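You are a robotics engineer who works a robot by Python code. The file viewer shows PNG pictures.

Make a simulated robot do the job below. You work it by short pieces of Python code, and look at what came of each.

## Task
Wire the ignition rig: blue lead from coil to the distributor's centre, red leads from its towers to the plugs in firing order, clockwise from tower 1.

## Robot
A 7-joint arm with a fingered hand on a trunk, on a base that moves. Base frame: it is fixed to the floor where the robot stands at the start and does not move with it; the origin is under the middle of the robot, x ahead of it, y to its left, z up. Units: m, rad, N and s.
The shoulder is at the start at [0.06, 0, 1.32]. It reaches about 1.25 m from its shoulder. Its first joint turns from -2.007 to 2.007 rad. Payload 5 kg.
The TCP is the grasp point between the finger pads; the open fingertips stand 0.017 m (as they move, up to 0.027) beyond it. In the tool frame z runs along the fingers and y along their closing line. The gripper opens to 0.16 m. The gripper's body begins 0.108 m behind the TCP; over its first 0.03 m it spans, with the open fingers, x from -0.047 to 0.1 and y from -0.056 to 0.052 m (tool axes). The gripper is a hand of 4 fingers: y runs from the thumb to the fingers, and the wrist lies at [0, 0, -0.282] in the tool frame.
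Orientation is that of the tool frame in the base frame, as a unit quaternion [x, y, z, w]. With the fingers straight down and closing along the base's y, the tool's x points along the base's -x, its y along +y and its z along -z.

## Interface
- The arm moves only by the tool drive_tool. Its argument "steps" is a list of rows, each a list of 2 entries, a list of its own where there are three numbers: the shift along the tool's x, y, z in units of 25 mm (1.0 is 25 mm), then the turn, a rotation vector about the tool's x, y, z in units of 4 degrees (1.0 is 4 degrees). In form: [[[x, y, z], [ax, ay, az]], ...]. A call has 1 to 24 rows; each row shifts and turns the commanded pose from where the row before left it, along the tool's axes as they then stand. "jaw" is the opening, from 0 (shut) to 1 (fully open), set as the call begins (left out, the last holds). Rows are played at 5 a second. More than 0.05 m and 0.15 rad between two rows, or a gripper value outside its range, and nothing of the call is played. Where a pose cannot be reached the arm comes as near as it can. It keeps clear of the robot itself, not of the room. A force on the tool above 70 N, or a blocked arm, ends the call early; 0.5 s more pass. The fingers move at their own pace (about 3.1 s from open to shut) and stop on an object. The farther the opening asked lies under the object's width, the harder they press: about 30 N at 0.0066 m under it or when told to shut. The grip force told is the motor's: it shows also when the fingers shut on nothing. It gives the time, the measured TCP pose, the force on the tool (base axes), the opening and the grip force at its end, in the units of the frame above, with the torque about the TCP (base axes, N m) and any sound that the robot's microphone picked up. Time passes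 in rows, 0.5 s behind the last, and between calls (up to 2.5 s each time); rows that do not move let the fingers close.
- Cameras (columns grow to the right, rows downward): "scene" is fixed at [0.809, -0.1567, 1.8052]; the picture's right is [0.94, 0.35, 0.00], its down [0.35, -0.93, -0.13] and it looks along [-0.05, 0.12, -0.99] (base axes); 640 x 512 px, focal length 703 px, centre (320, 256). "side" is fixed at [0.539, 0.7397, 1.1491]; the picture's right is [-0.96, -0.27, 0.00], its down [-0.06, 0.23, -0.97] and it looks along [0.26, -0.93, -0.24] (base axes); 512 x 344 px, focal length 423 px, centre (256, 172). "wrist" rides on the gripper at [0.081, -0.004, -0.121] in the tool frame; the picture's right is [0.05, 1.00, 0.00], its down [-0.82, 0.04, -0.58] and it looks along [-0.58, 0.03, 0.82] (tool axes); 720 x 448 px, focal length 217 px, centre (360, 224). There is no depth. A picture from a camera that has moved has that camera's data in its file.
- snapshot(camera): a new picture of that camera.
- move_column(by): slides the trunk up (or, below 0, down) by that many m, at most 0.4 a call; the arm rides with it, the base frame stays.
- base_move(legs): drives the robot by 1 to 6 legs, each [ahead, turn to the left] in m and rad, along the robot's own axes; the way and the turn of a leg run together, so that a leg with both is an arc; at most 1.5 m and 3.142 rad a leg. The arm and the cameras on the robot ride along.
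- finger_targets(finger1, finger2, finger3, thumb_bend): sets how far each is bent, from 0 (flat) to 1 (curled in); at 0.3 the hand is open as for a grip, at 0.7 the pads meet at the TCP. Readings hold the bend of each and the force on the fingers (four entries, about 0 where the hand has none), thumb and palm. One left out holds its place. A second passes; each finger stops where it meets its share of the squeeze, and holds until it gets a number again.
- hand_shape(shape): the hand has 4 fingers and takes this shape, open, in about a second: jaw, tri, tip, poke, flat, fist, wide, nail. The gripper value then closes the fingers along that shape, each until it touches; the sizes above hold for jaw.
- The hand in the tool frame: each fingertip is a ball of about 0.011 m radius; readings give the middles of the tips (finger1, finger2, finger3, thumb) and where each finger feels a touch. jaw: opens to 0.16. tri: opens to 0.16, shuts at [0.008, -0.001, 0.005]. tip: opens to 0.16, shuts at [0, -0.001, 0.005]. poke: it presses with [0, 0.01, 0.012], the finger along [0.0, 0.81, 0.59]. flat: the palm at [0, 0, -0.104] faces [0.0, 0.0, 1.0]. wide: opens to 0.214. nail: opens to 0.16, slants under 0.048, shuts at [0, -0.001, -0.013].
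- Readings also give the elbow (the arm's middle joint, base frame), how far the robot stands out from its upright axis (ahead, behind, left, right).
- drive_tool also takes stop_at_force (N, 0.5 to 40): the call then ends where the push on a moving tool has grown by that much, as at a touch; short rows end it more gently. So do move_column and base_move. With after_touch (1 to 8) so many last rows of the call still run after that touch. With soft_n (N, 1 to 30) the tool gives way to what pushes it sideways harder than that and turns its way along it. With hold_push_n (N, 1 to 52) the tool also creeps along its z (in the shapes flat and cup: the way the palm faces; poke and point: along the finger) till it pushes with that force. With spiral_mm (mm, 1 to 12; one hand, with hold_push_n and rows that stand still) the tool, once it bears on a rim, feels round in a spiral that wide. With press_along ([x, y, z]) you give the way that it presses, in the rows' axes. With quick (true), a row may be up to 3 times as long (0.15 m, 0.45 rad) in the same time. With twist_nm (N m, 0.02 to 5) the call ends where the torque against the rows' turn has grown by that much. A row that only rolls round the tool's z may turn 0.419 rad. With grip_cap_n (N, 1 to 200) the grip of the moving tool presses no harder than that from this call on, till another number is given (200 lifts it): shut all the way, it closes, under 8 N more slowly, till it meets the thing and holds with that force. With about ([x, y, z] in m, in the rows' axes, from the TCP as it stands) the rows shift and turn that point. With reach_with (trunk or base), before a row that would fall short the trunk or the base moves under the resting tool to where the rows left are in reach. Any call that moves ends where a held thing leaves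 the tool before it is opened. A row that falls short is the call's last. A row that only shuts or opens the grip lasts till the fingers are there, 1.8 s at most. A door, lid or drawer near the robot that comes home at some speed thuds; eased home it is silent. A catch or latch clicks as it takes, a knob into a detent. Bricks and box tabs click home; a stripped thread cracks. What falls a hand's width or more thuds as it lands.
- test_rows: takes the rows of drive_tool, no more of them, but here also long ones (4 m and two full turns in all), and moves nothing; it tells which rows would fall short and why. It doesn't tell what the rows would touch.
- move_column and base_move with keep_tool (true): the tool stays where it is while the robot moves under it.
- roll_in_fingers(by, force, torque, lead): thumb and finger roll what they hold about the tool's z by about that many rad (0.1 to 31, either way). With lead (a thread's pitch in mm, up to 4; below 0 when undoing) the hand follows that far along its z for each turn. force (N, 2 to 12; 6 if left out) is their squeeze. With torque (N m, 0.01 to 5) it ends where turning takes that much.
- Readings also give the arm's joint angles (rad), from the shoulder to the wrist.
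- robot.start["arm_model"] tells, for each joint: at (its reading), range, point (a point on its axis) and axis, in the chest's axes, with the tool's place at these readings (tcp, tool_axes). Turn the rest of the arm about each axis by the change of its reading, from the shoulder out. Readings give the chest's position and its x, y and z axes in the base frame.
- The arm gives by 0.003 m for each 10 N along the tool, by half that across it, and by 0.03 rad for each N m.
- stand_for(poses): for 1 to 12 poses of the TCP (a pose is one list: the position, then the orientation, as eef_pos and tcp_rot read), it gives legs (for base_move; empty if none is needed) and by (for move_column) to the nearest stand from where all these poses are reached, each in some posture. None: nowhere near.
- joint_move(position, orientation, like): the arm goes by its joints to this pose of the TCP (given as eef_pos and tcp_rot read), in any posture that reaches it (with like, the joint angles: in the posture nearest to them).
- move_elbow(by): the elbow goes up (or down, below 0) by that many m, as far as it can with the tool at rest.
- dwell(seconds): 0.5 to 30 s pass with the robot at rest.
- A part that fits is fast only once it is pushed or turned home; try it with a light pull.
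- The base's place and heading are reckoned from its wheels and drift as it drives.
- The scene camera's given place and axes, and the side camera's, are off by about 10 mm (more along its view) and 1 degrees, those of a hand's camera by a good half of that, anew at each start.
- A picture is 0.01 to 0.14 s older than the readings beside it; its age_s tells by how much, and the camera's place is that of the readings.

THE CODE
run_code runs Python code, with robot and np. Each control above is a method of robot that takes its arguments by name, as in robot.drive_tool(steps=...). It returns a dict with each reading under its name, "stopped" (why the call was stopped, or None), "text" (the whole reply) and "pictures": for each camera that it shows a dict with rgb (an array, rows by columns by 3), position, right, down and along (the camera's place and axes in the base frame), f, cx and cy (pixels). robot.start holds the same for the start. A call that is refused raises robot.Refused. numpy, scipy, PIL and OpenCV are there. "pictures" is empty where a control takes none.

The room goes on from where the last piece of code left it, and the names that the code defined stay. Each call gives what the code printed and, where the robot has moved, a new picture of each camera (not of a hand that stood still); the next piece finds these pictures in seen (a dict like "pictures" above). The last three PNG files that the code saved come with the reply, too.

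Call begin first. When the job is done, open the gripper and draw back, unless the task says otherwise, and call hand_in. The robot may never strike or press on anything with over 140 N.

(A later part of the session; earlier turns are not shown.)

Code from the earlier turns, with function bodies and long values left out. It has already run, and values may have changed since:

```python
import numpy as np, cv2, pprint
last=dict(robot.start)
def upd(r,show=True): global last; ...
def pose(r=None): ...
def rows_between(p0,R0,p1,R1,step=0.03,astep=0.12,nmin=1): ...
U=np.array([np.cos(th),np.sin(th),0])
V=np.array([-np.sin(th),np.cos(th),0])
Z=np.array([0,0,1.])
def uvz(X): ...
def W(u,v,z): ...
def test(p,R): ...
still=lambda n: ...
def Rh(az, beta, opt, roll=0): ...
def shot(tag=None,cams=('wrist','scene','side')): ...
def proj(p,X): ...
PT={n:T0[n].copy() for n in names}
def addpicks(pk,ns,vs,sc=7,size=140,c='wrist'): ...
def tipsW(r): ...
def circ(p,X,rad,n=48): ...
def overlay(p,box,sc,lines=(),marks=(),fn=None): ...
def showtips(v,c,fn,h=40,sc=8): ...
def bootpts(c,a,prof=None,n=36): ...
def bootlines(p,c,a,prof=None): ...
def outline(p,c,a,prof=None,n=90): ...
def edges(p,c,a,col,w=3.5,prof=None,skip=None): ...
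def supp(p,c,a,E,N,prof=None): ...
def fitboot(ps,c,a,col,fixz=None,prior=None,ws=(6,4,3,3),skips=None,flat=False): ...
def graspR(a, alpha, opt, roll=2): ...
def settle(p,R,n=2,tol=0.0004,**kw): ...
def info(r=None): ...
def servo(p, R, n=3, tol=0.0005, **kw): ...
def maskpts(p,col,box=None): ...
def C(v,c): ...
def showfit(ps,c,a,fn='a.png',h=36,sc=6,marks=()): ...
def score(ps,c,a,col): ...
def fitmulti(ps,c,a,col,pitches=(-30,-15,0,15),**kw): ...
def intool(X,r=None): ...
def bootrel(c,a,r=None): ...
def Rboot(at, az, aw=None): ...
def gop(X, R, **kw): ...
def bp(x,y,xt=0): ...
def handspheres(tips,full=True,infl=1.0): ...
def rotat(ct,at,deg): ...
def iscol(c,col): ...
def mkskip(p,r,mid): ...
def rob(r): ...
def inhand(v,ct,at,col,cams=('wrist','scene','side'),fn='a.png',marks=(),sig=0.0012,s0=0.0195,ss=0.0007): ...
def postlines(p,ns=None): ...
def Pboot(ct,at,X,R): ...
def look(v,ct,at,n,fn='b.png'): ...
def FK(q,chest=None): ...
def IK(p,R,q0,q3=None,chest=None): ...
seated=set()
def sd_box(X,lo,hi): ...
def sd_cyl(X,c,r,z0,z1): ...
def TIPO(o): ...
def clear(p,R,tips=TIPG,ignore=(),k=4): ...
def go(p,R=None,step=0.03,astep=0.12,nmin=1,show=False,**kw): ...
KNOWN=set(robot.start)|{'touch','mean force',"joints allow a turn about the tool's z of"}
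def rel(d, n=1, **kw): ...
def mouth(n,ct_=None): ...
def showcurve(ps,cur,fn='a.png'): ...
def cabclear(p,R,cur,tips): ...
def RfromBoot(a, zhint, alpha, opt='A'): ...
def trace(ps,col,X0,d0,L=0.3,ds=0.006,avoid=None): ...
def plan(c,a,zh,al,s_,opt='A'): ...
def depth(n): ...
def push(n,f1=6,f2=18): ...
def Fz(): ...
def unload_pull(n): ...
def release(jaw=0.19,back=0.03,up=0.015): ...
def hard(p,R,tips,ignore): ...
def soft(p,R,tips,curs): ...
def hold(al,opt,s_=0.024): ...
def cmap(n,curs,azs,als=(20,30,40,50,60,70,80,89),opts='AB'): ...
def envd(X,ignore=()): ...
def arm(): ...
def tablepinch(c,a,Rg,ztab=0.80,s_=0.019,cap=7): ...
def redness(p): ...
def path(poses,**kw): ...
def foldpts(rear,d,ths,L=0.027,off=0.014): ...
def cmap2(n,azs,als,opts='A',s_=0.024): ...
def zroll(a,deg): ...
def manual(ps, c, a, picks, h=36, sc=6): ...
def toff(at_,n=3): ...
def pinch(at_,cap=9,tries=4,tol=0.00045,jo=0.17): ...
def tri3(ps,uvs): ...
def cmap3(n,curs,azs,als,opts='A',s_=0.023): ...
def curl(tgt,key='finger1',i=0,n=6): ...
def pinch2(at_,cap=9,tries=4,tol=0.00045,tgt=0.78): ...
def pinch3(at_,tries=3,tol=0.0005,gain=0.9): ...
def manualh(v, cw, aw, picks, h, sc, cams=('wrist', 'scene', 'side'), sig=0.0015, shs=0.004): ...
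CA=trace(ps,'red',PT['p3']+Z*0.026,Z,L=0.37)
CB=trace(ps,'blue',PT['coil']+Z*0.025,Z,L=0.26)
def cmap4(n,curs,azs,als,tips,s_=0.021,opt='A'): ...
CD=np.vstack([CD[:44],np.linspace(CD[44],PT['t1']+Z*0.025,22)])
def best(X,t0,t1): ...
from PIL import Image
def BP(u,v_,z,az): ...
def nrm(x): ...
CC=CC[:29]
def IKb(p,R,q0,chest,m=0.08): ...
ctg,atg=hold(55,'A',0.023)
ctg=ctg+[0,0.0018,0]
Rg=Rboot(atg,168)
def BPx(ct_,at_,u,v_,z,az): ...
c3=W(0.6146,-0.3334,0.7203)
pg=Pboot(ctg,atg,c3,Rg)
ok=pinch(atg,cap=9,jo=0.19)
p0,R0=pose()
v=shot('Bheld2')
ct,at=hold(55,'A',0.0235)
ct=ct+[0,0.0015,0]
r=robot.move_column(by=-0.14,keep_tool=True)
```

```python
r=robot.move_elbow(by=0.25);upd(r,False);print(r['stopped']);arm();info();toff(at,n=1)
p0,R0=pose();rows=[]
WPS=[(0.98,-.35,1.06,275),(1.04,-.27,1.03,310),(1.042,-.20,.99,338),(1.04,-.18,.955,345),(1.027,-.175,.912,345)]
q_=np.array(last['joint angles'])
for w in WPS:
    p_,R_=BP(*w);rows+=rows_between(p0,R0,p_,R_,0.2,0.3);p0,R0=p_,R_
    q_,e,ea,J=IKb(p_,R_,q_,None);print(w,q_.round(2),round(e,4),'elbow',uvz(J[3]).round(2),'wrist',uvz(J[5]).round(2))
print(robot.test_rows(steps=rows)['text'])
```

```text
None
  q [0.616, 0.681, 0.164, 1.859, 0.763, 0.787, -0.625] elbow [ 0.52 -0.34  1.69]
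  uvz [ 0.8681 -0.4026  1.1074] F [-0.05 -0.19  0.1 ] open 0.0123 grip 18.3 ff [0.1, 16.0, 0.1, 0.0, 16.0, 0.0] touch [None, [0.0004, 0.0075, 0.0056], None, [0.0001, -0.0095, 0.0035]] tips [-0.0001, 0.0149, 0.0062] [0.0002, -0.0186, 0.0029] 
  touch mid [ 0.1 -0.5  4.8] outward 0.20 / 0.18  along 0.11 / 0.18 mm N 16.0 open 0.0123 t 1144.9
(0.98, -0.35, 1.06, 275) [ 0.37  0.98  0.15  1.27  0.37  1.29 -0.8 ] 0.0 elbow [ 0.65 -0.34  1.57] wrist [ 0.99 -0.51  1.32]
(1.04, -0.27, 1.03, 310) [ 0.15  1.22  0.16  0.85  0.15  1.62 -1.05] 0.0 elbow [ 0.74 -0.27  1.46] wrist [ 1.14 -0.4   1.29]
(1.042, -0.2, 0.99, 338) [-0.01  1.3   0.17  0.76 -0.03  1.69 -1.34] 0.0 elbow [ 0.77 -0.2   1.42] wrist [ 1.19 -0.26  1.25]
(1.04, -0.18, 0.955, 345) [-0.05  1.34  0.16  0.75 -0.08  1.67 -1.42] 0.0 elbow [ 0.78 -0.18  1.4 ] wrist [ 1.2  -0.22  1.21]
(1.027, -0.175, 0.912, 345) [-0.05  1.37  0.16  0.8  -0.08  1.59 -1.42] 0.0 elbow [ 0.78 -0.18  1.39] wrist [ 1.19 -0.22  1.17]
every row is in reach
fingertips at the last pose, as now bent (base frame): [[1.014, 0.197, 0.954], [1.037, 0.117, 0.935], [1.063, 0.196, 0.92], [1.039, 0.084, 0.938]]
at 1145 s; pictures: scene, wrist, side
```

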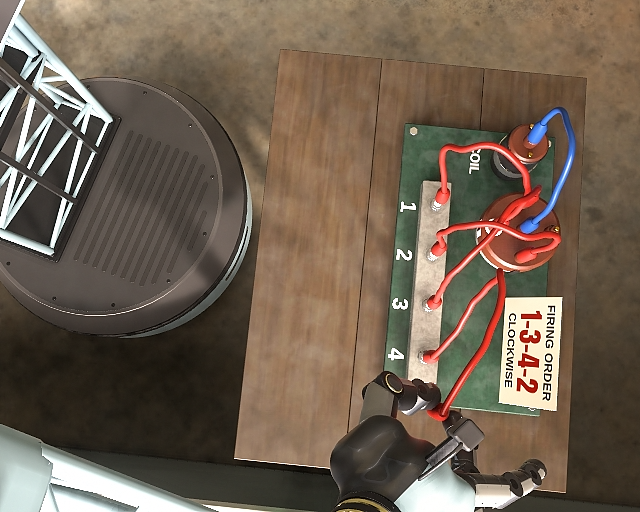

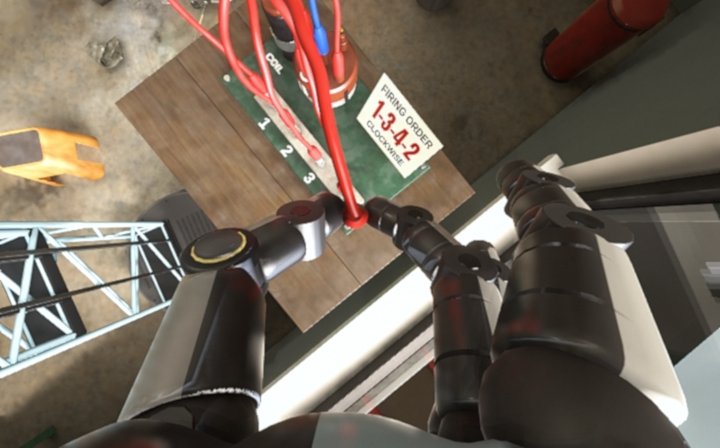

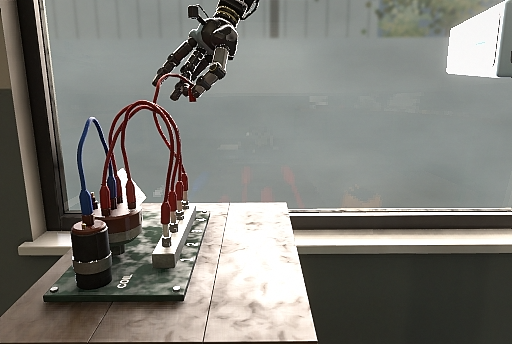

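```python
for w in [(0.93,-.385,1.085,250),(0.99,-.355,1.075,277),(1.045,-.28,1.045,310)]:
    path([BP(*w)],step=0.02,astep=0.08);info();arm()
    if uvz(last['elbow'])[1]<-0.48 or last['stopped']:break
toff(at,n=1)
```

```text
uvz [ 0.9295 -0.3859  1.1118] F [-0.71 -0.32  0.5 ] open 0.0123 grip 17.7 ff [0.0, 16.0, 0.0, 0.0, 15.9, 0.0] touch [None, [0.0004, 0.0081, 0.0054], None, [-0.0008, -0.0087, 0.0033]] tips [-0.0001, 0.0149, 0.0062] [0.0002, -0.0186, 0.0029] 
  q [0.513, 0.808, 0.168, 1.571, 0.538, 1.04, -0.644] elbow [ 0.58 -0.35  1.64]
  uvz [ 0.99   -0.3577  1.1031] F [-0.12 -0.07 -0.4 ] open 0.0123 grip 18.1 ff [0.0, 15.9, 0.0, 0.1, 15.9, 0.1] touch [None, [-0.0001, 0.0078, 0.0061], None, [-0.0004, -0.0087, 0.0044]] tips [-0.0001, 0.0149, 0.0062] [0.0002, -0.0186, 0.0029] 
  q [0.391, 0.995, 0.202, 1.21, 0.323, 1.342, -0.771] elbow [ 0.64 -0.35  1.56]
  uvz [ 1.0437 -0.2812  1.073 ] F [0.47 0.6  0.4 ] open 0.0123 grip 17.8 ff [0.0, 15.9, 0.1, 0.0, 15.8, 0.0] touch [None, [-0.0007, 0.0085, 0.0057], None, [-0.0006, -0.0088, 0.0039]] tips [-0.0001, 0.0149, 0.0062] [0.0002, -0.0186, 0.0029] 
  q [0.187, 1.22, 0.241, 0.808, 0.091, 1.655, -1.025] elbow [ 0.73 -0.28  1.46]
  touch mid [-0.3 -0.2  5.1] outward 0.04 / 0.03  along 0.58 / 0.65 mm N 16.0 open 0.0123 t 1151.4
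at 1151 s; pictures: scene, wrist, side
```

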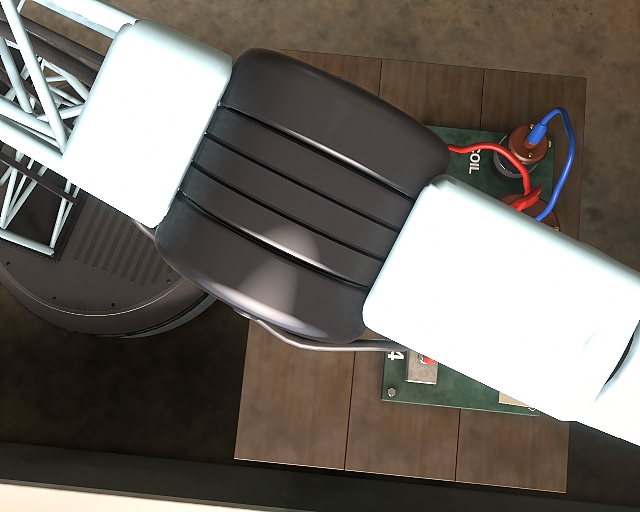

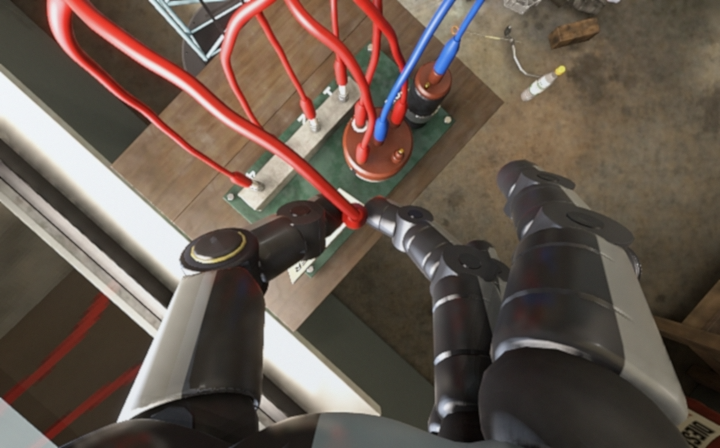

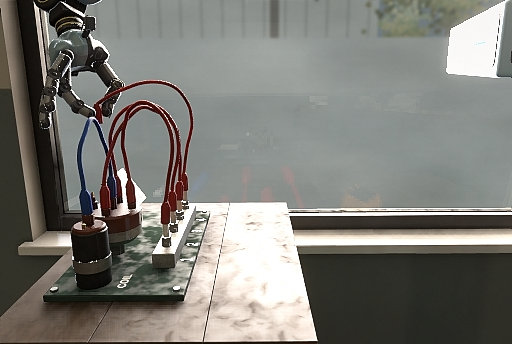

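```python
print(test(*BP(1.052,-.183,.955,345)).split('\n')[0])
path([BP(1.055,-.215,1.0,335),BP(1.052,-.183,.957,345)],step=0.012,astep=0.06,stop_at_force=5);info();arm();toff(at,n=1)
v=shot('tE1');ct2,at2=inhand(v,ct,at,'red',cams=('wrist','side'),s0=0.0235,ss=0.001,sig=0.002);look(v,ct2,at2,'tE')
```

```text
every row is in reach
  uvz [ 1.0548 -0.1869  0.9831] F [ 0.53 -1.08  0.3 ] open 0.0123 grip 17.6 ff [0.0, 16.1, 0.0, 0.1, 15.8, 0.1] touch [None, [-0.0004, 0.0074, 0.0062], None, [0.0005, -0.0088, 0.0048]] tips [-0.0001, 0.0149, 0.0062] [0.0002, -0.0186, 0.0029] 
  q [-0.035, 1.386, 0.234, 0.653, -0.15, 1.723, -1.407] elbow [ 0.78 -0.18  1.38]
  touch mid [-0.2 -0.1  4.6] outward -0.18 / -0.19  along 0.18 / 0.25 mm N 16.0 open 0.0123 t 1157.8
  n [14, 11] [0.2, 0.1] world [ 1.05   -0.186   0.9571] [-0.0074  0.0497 -0.9987] fixed-cam shift [ 0.0001 -0.0001  0.0005]
  boot in tool [-0.0131 -0.0002  0.0238] [-0.5575  0.0451  0.8289] s=23.4 mm off y -0.8, outward -0.1 mm alpha 56.0
  mouth - bead (uvz, mm) [ 23.  -11.   28.3] axis [-0.0074  0.0497 -0.9987]
at 1158 s; pictures: scene, wrist, side, a.png, b.png
```

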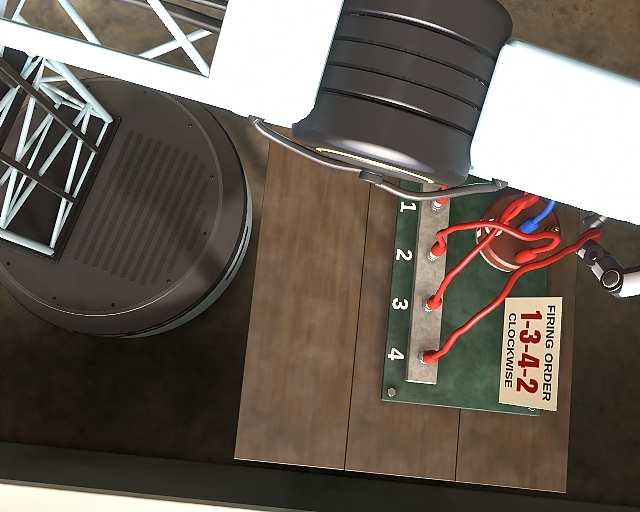

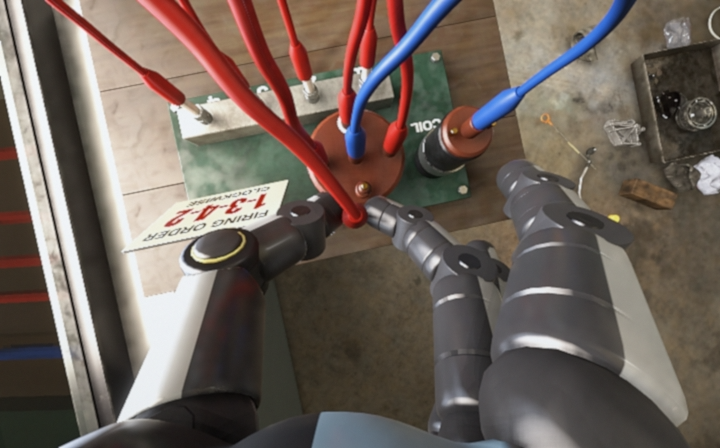

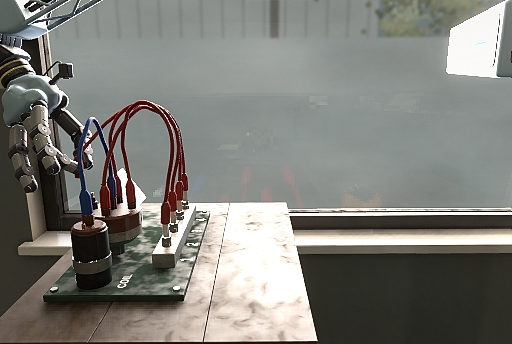

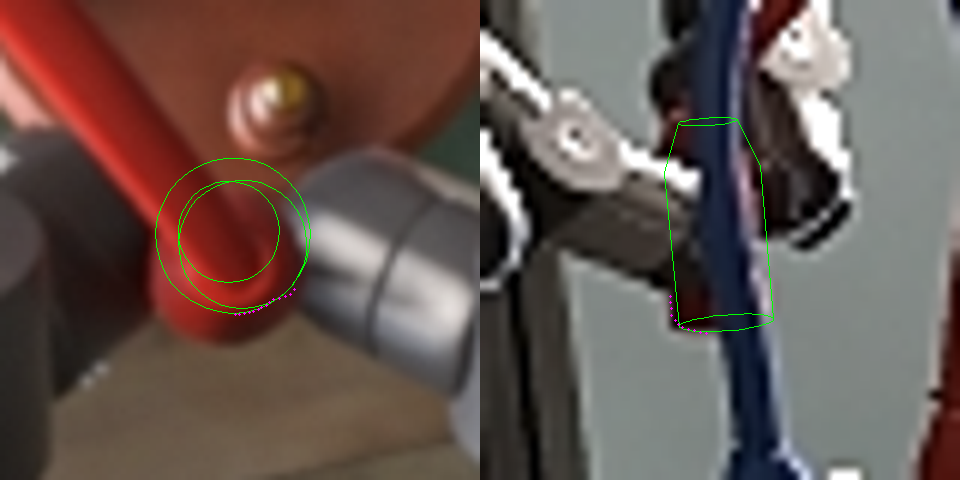

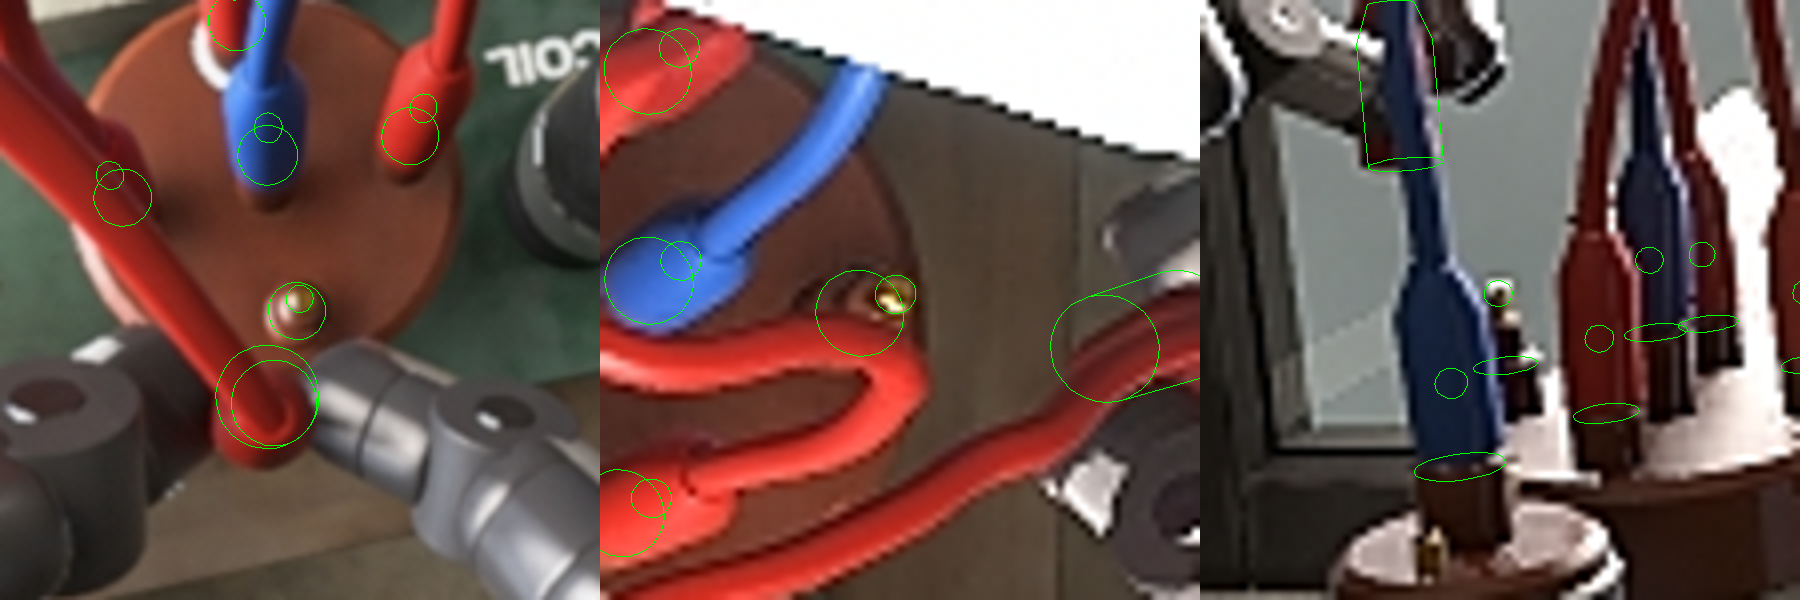

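```python
def bootfrom(v,px,dshoulder=0.1445):
    # px: centre of the boot's round outline (its shoulder) in the wrist picture
    p=C(v,'wrist');d=nrm(p['along']+p['right']*(px[0]-p['cx'])/p['f']+p['down']*(px[1]-p['cy'])/p['f'])
    sh=p['position']+d*dshoulder;p0,R0=pose(v['r']);aw=R0@atg
    return sh+aw*0.028,aw
p0,R0=pose(v['r']);cw=p0+R0@ct2;aw=R0@at2
y=np.round(proj(C(v,'wrist'),cw-aw*0.015));px=y-40+np.array([228,268])/6;print(px)
cw2,aw2=bootfrom(v,px);print(uvz(cw2),uvz(aw2));ct3,at3=bootrel(cw2,aw2,v['r'])
showfit([C(v,k) for k in ('wrist','scene','side')],cw2,aw2,h=24,sc=10);look(v,ct3,at3,'tE')
```

```text
[355.     215.6667]
[ 1.0533 -0.1885  0.9524] [-0.0007  0.0013 -1.    ]
  boot in tool [-0.019  -0.0019  0.0255] [-0.5736 -0.      0.8192] s=28.1 mm off y -1.4, outward -3.5 mm alpha 55.0
  mouth - bead (uvz, mm) [ 26.3 -13.6  23.6] axis [-0.0007  0.0013 -1.    ]
at 1158 s; pictures: a.png, b.png
```

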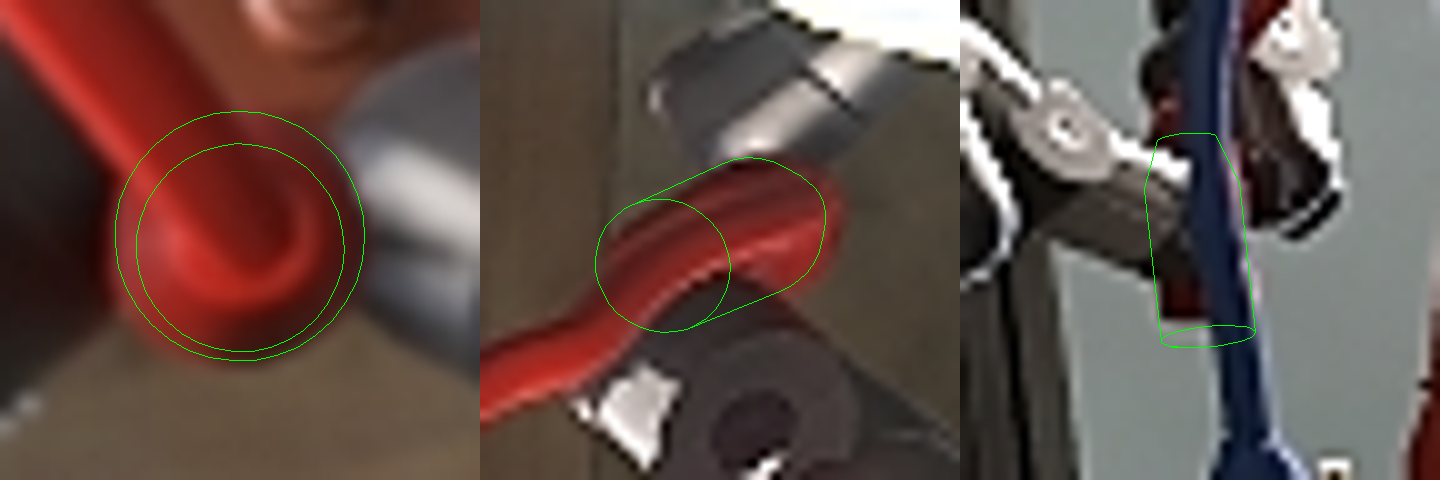

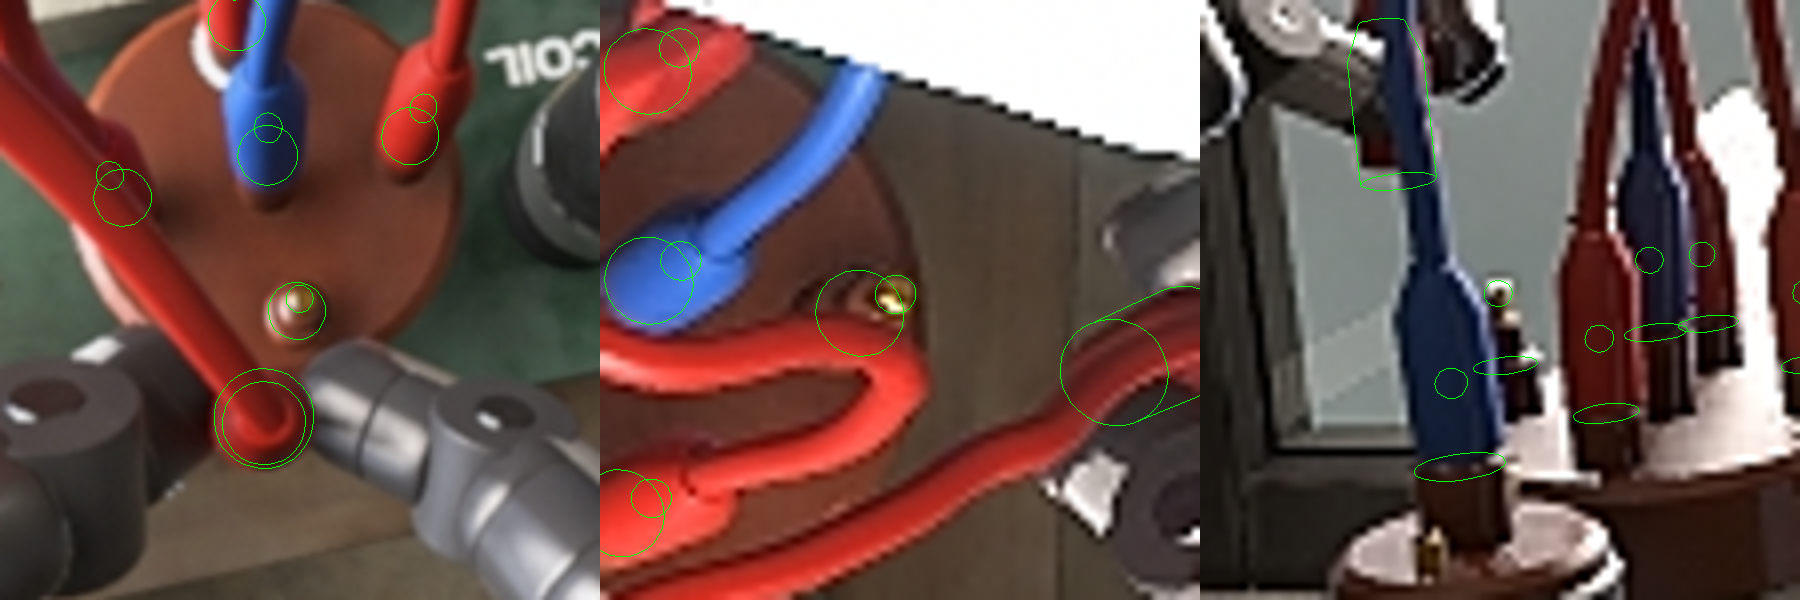

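```python
cw2,aw2=bootfrom(v,px+[-0.3,0.3],0.1395);ct,at=bootrel(cw2,aw2,v['r']);d=PT['tE']-cw2;print(uvz(d))
rel([d[0],d[1],-0.004],4,stop_at_force=4);rel(W(0,0,d[2]+0.004+0.012),3,stop_at_force=3);info();arm()
v=shot('tE2');cw2,aw2=bootfrom(v,px+[-0.3,0.3],0.1395);ct3,at3=bootrel(cw2,aw2,v['r'])
showfit([C(v,k) for k in ('wrist','scene','side')],cw2,aw2,h=24,sc=10);look(v,ct3,at3,'tE')
```

```text
boot in tool [-0.0164 -0.002   0.0212] [-0.5736 -0.      0.8192] s=23.1 mm off y -1.5, outward -3.8 mm alpha 55.0
[-0.0266  0.0138 -0.0286]
  uvz [ 1.0269 -0.1722  0.9676] F [ 0.72 -0.4  -0.3 ] open 0.0123 grip 17.8 ff [0.0, 16.0, 0.0, 0.1, 15.8, 0.0] touch [None, [-0.0001, 0.0082, 0.0061], None, [0.0008, -0.0099, 0.0035]] tips [-0.0001, 0.0149, 0.0062] [0.0002, -0.0186, 0.0029] 
  q [-0.024, 1.318, 0.237, 0.845, -0.145, 1.6, -1.382] elbow [ 0.77 -0.19  1.41]
  boot in tool [-0.0151 -0.0018  0.0211] [-0.5736 -0.      0.8192] s=22.3 mm off y -1.3, outward -2.9 mm alpha 55.0
  mouth - bead (uvz, mm) [-0.2  1.9 12.9] axis [-0.0001  0.0012 -1.    ]
at 1162 s; pictures: scene, wrist, side, a.png, b.png
```

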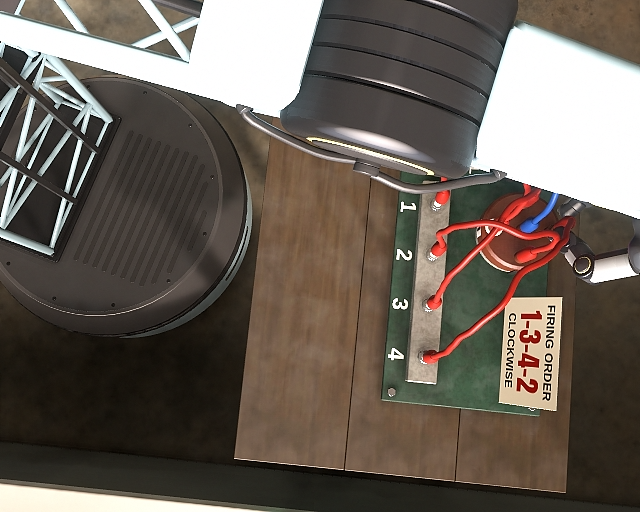

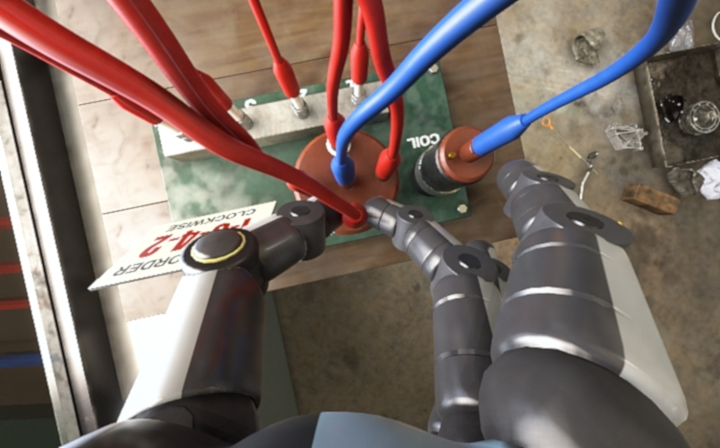

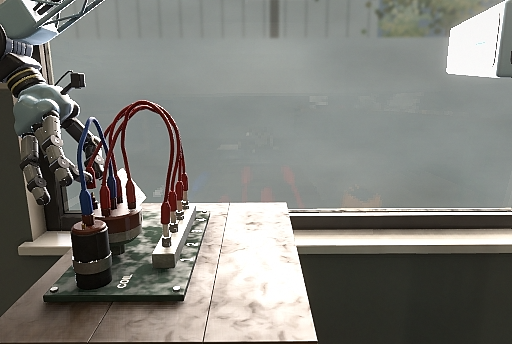

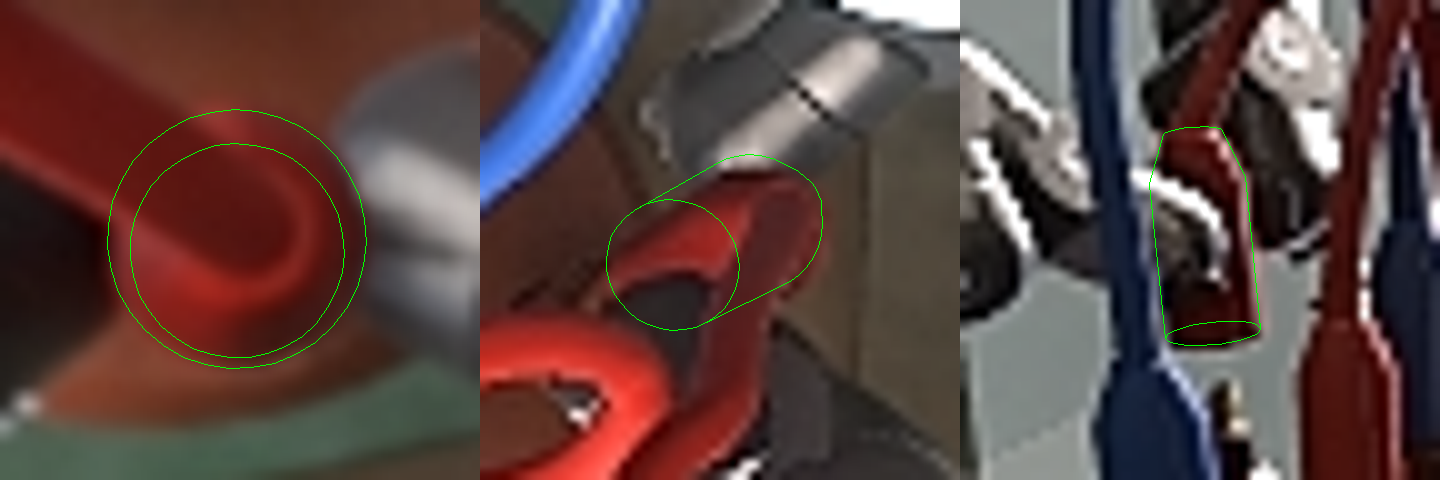

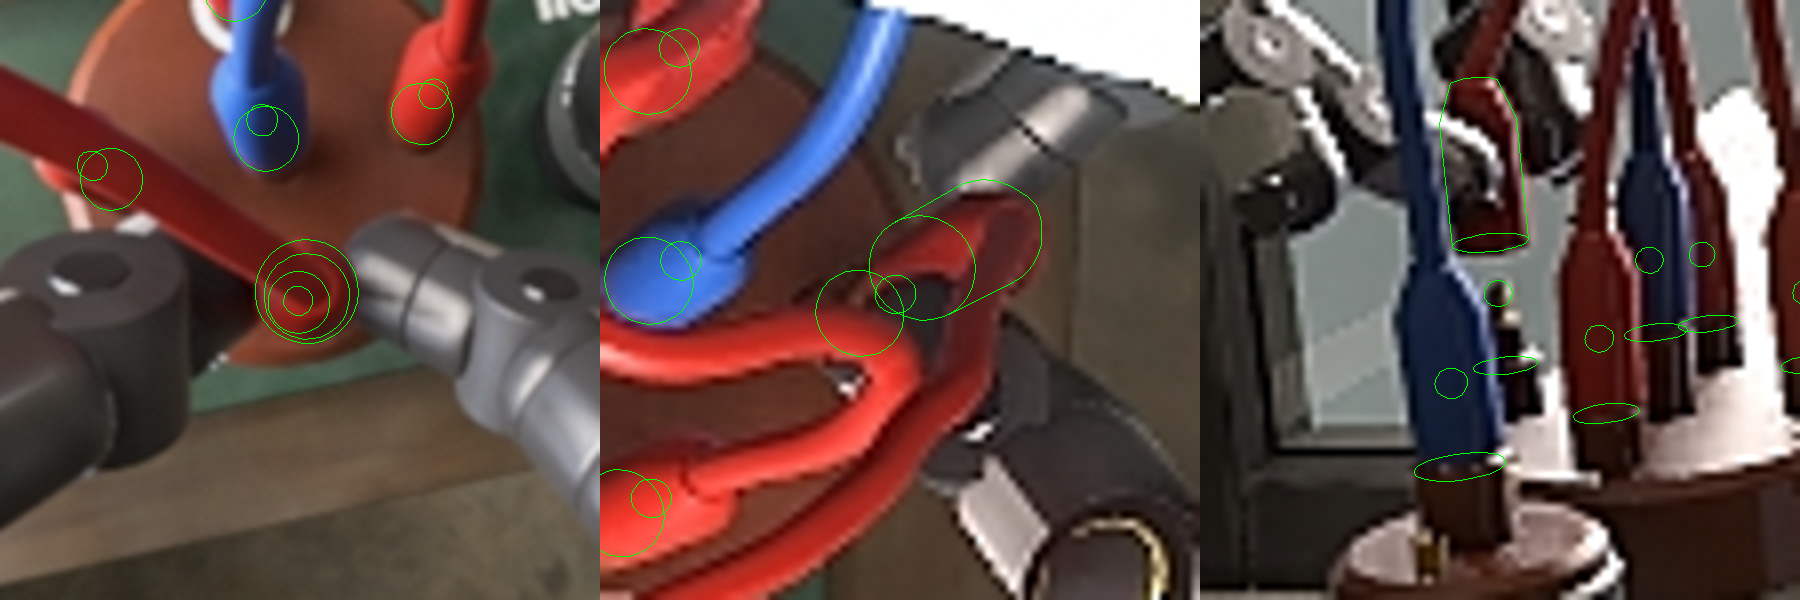

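```python
ct,at=ct3,at3
rel(W(0.0,-0.0015,-0.004),2);mouth('tE')
ok=push('tE');print(ok)
```

```text
mouth - bead [-0.2 -1.9  9. ]
  uvz [ 1.0286 -0.1739  0.9469] F [0.21 3.05 0.9 ] open 0.012 grip 17.7 ff [0.0, 17.6, 0.1, 0.1, 14.9, 0.1] touch [None, [-0.0003, 0.0071, 0.0059], None, [-0.0001, -0.0094, 0.0043]] tips [-0.0001, 0.0149, 0.0062] [-0.0005, -0.0185, 0.0043] stopped in row 14: the force on the tool changed by as much as was asked; the commanded pose now lies on the row's line, as far along as the tool got
  mouth - bead [ 1.5 -0.6 -7.9]
  >> heard snap
  uvz [ 1.0278 -0.1728  0.9402] F [-4.18  4.05 17.2 ] open 0.014 grip 18.0 ff [0.0, 20.5, 0.0, 0.1, 18.1, 0.0] touch [None, [0.0002, 0.0077, 0.0045], None, [-0.0003, -0.0094, 0.0027]] tips [-0.0002, 0.0154, 0.0052] [0.0005, -0.0179, 0.0029] 
   heard snap
  mouth - bead [  0.7   0.4 -14.6]
True
at 1169 s; pictures: scene, wrist, side
```

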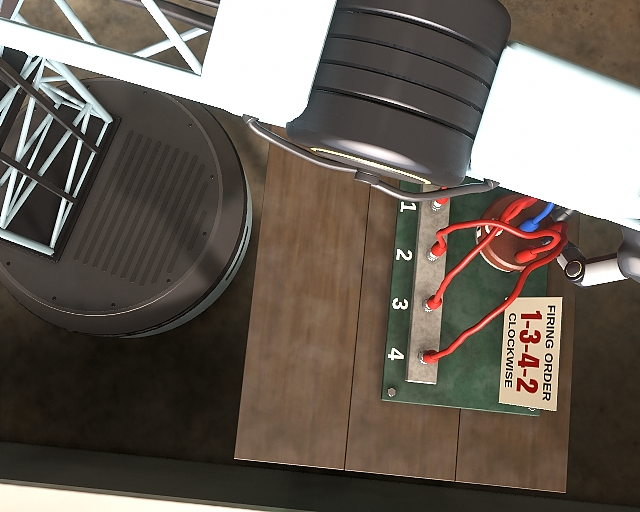

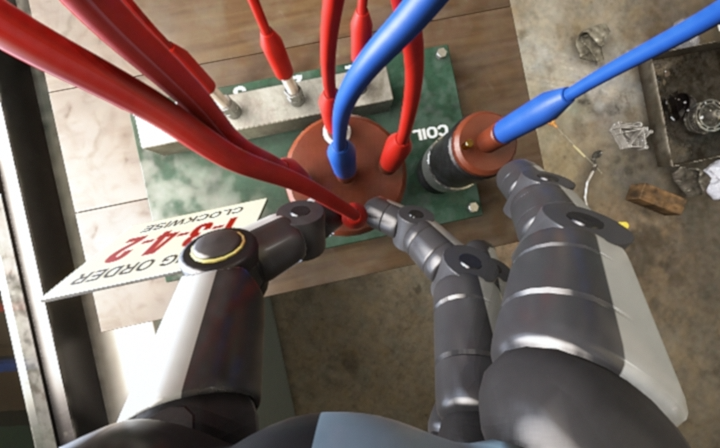

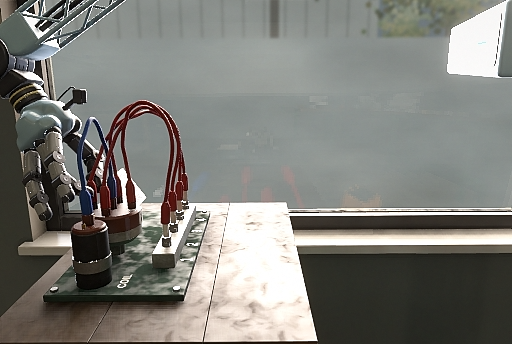

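```python
ok=unload_pull('tE')
if ok:
    seated.add('tE')
    upd(robot.drive_tool(steps=still(4),jaw=0.145),False);info()
    p0,R0=pose();h=np.cos(np.radians(345))*U+np.sin(np.radians(345))*V
    print(test(p0+h*0.04+Z*0.03,R0).split('\n')[0])
    path([(p0+h*0.022+Z*0.008,R0),(p0+h*0.04+Z*0.03,R0)],step=0.006,stop_at_force=5);info();arm()
v=shot('tEdone')
```

```text
uvz [ 1.0255 -0.174   0.9411] F [-1.49  3.21  0.68] open 0.0139 grip 18.3 ff [0.0, 19.1, 0.0, 0.0, 16.2, 0.0] touch [None, [-0.0004, 0.0079, 0.005], None, [0.0004, -0.008, 0.0039]] tips [-0.0002, 0.0154, 0.0052] [0.0005, -0.0179, 0.0029] 
  uvz [ 1.0255 -0.1741  0.9413] F [-0.35  4.02 -1.36] open 0.0139 grip 17.9 ff [0.0, 18.9, 0.0, 0.0, 15.0, 0.0] touch [None, [-0.0006, 0.0085, 0.0053], None, [-0.0001, -0.0077, 0.0036]] tips [-0.0007, 0.0151, 0.0066] [0.0005, -0.0179, 0.0029] 
  uvz [ 1.0285 -0.1716  0.9397] F [-2.01  4.56 -5.27] open 0.0133 grip 17.7 ff [0.0, 17.6, 0.1, 0.0, 13.8, 0.0] touch [None, [-0.0001, 0.0075, 0.0061], None, [0.0004, -0.0083, 0.0024]] tips [-0.0007, 0.0151, 0.0066] [0.0005, -0.0179, 0.0029] 
  mouth - bead [  1.4   1.7 -15.1]
  holds a pull: True
  uvz [ 1.0286 -0.1711  0.9392] F [-0.37 -0.07  0.31] open 0.0234 grip 0.1 ff [0.1, 0.1, 0.1, 0.0, 0.0, 0.1] touch None tips [-0.0003, 0.0221, 0.0069] [-0.0001, -0.0246, 0.0038] 
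every row is in reach
  uvz [ 1.0675 -0.1856  0.9703] F [0.62 0.76 0.  ] open 0.0234 grip 0.1 ff [0.0, 0.1, 0.0, 0.0, 0.1, 0.1] touch None tips [-0.0003, 0.0221, 0.0069] [-0.0001, -0.0246, 0.0038] 
  q [-0.056, 1.468, 0.232, 0.504, -0.154, 1.785, -1.415] elbow [ 0.78 -0.17  1.34]
at 1178 s; pictures: scene, wrist, side
```

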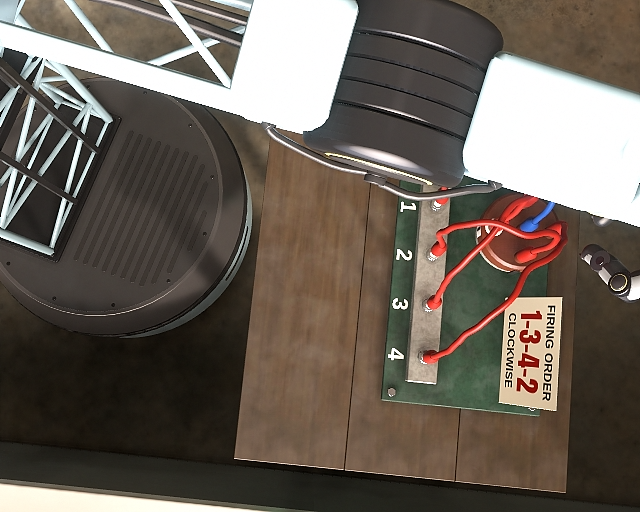

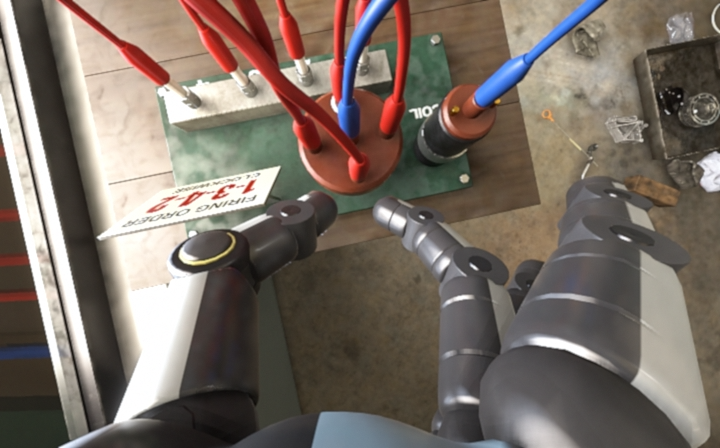

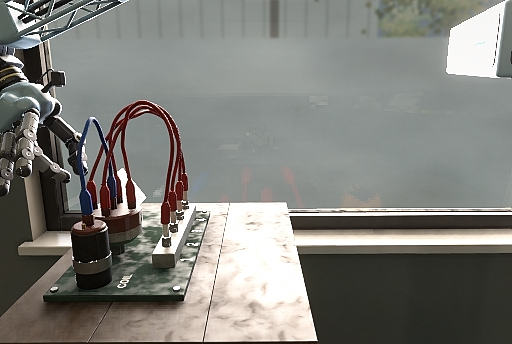

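```python
p0,R0=pose()
for dz in (0,0.05,0.1,0.15,0.2):print(dz,soft(p0+Z*dz,R0,TIPO(0.023),[CA,CB,CC,CD]))
r=robot.move_column(by=0.22,stop_at_force=5);upd(r,False);print(last['chest position'],r['stopped']);info();arm()
```

```text
0 (np.float64(0.05118100292661602), False)
0.05 (np.float64(0.049433763998430025), False)
0.1 (np.float64(0.05686451598644024), False)
0.15 (np.float64(0.08003519349120451), False)
0.2 (np.float64(0.11311187903713886), False)
[0.2428, 0.0002, 1.5477] None
  uvz [ 1.0677 -0.1853  1.19  ] F [ 0.81  0.3  -0.4 ] open 0.0234 grip 0.1 ff [0.0, 0.0, 0.0, 0.1, 0.0, 0.0] touch None tips [-0.0003, 0.0221, 0.0069] [-0.0001, -0.0246, 0.0038] 
  q [-0.058, 1.468, 0.23, 0.503, -0.152, 1.787, -1.415] elbow [ 0.78 -0.18  1.56]
at 1192 s; pictures: scene, wrist, side
```

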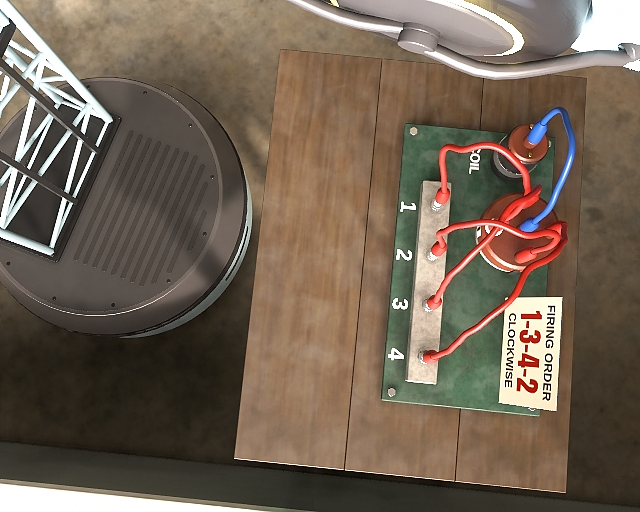

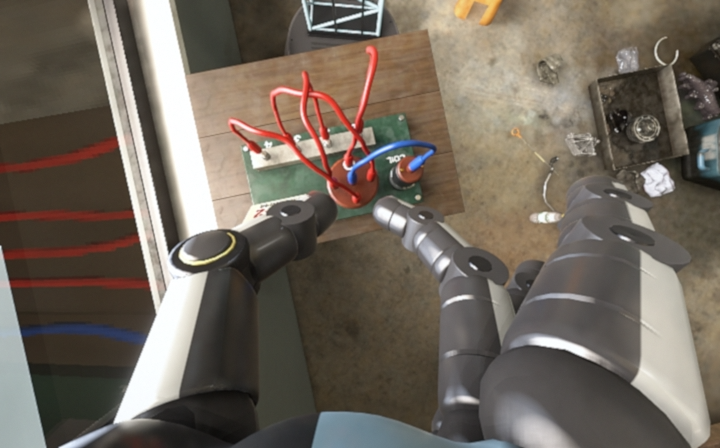

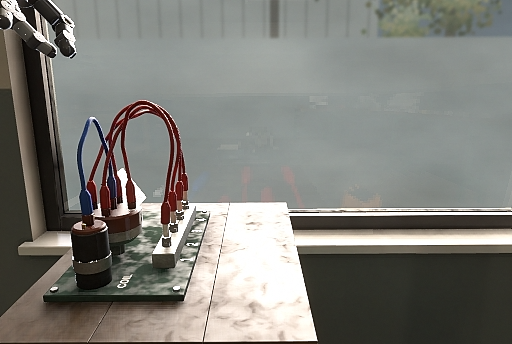

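```python
r=robot.base_move(legs=[[-0.22,0]]);upd(r,False);print(r['stopped'],last['robot x, y, heading']);info();arm()
Rv=Rh(345,8,'up');pt=W(0.70,-0.10,1.17)
print(test(pt,Rv).split('\n')[0])
go(pt,Rv,step=0.02,astep=0.06);info();arm()
upd(robot.drive_tool(steps=still(14),jaw=1.0),False)
upd(robot.dwell(seconds=5),False);print([k for k in last if k not in KNOWN])
v=shot('final')
s=v['scene']['rgb'];Image.fromarray(s[90:430,370:600]).resize((230*4,340*4),Image.LANCZOS).save('a.png')
s=v['side']['rgb'];Image.fromarray(s[90:310,40:230]).resize((190*6,220*6),Image.LANCZOS).save('b.png')
```

```text
None [0.0201, 0.0017, 0.007]
  uvz [ 0.8571 -0.1208  1.1915] F [-0.34 -0.11  0.7 ] open 0.0234 grip 0.2 ff [0.0, 0.0, 0.1, 0.0, 0.1, 0.0] touch None tips [-0.0003, 0.0221, 0.0069] [-0.0001, -0.0246, 0.0038] 
  q [-0.056, 1.464, 0.23, 0.508, -0.152, 1.784, -1.415] elbow [ 0.57 -0.11  1.56]
every row is in reach
  uvz [ 0.6964 -0.1     1.1687] F [-0.56 -0.16 -0.9 ] open 0.0234 grip 0.0 ff [0.0, 0.1, 0.1, 0.0, 0.0, 0.0] touch None tips [-0.0003, 0.0221, 0.0069] [-0.0001, -0.0246, 0.0038] 
  q [0.019, 0.881, 0.194, 1.789, -0.232, 0.639, -1.257] elbow [ 0.48 -0.13  1.83]
[]
at 1207 s; pictures: scene, wrist, side, a.png, b.png
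```

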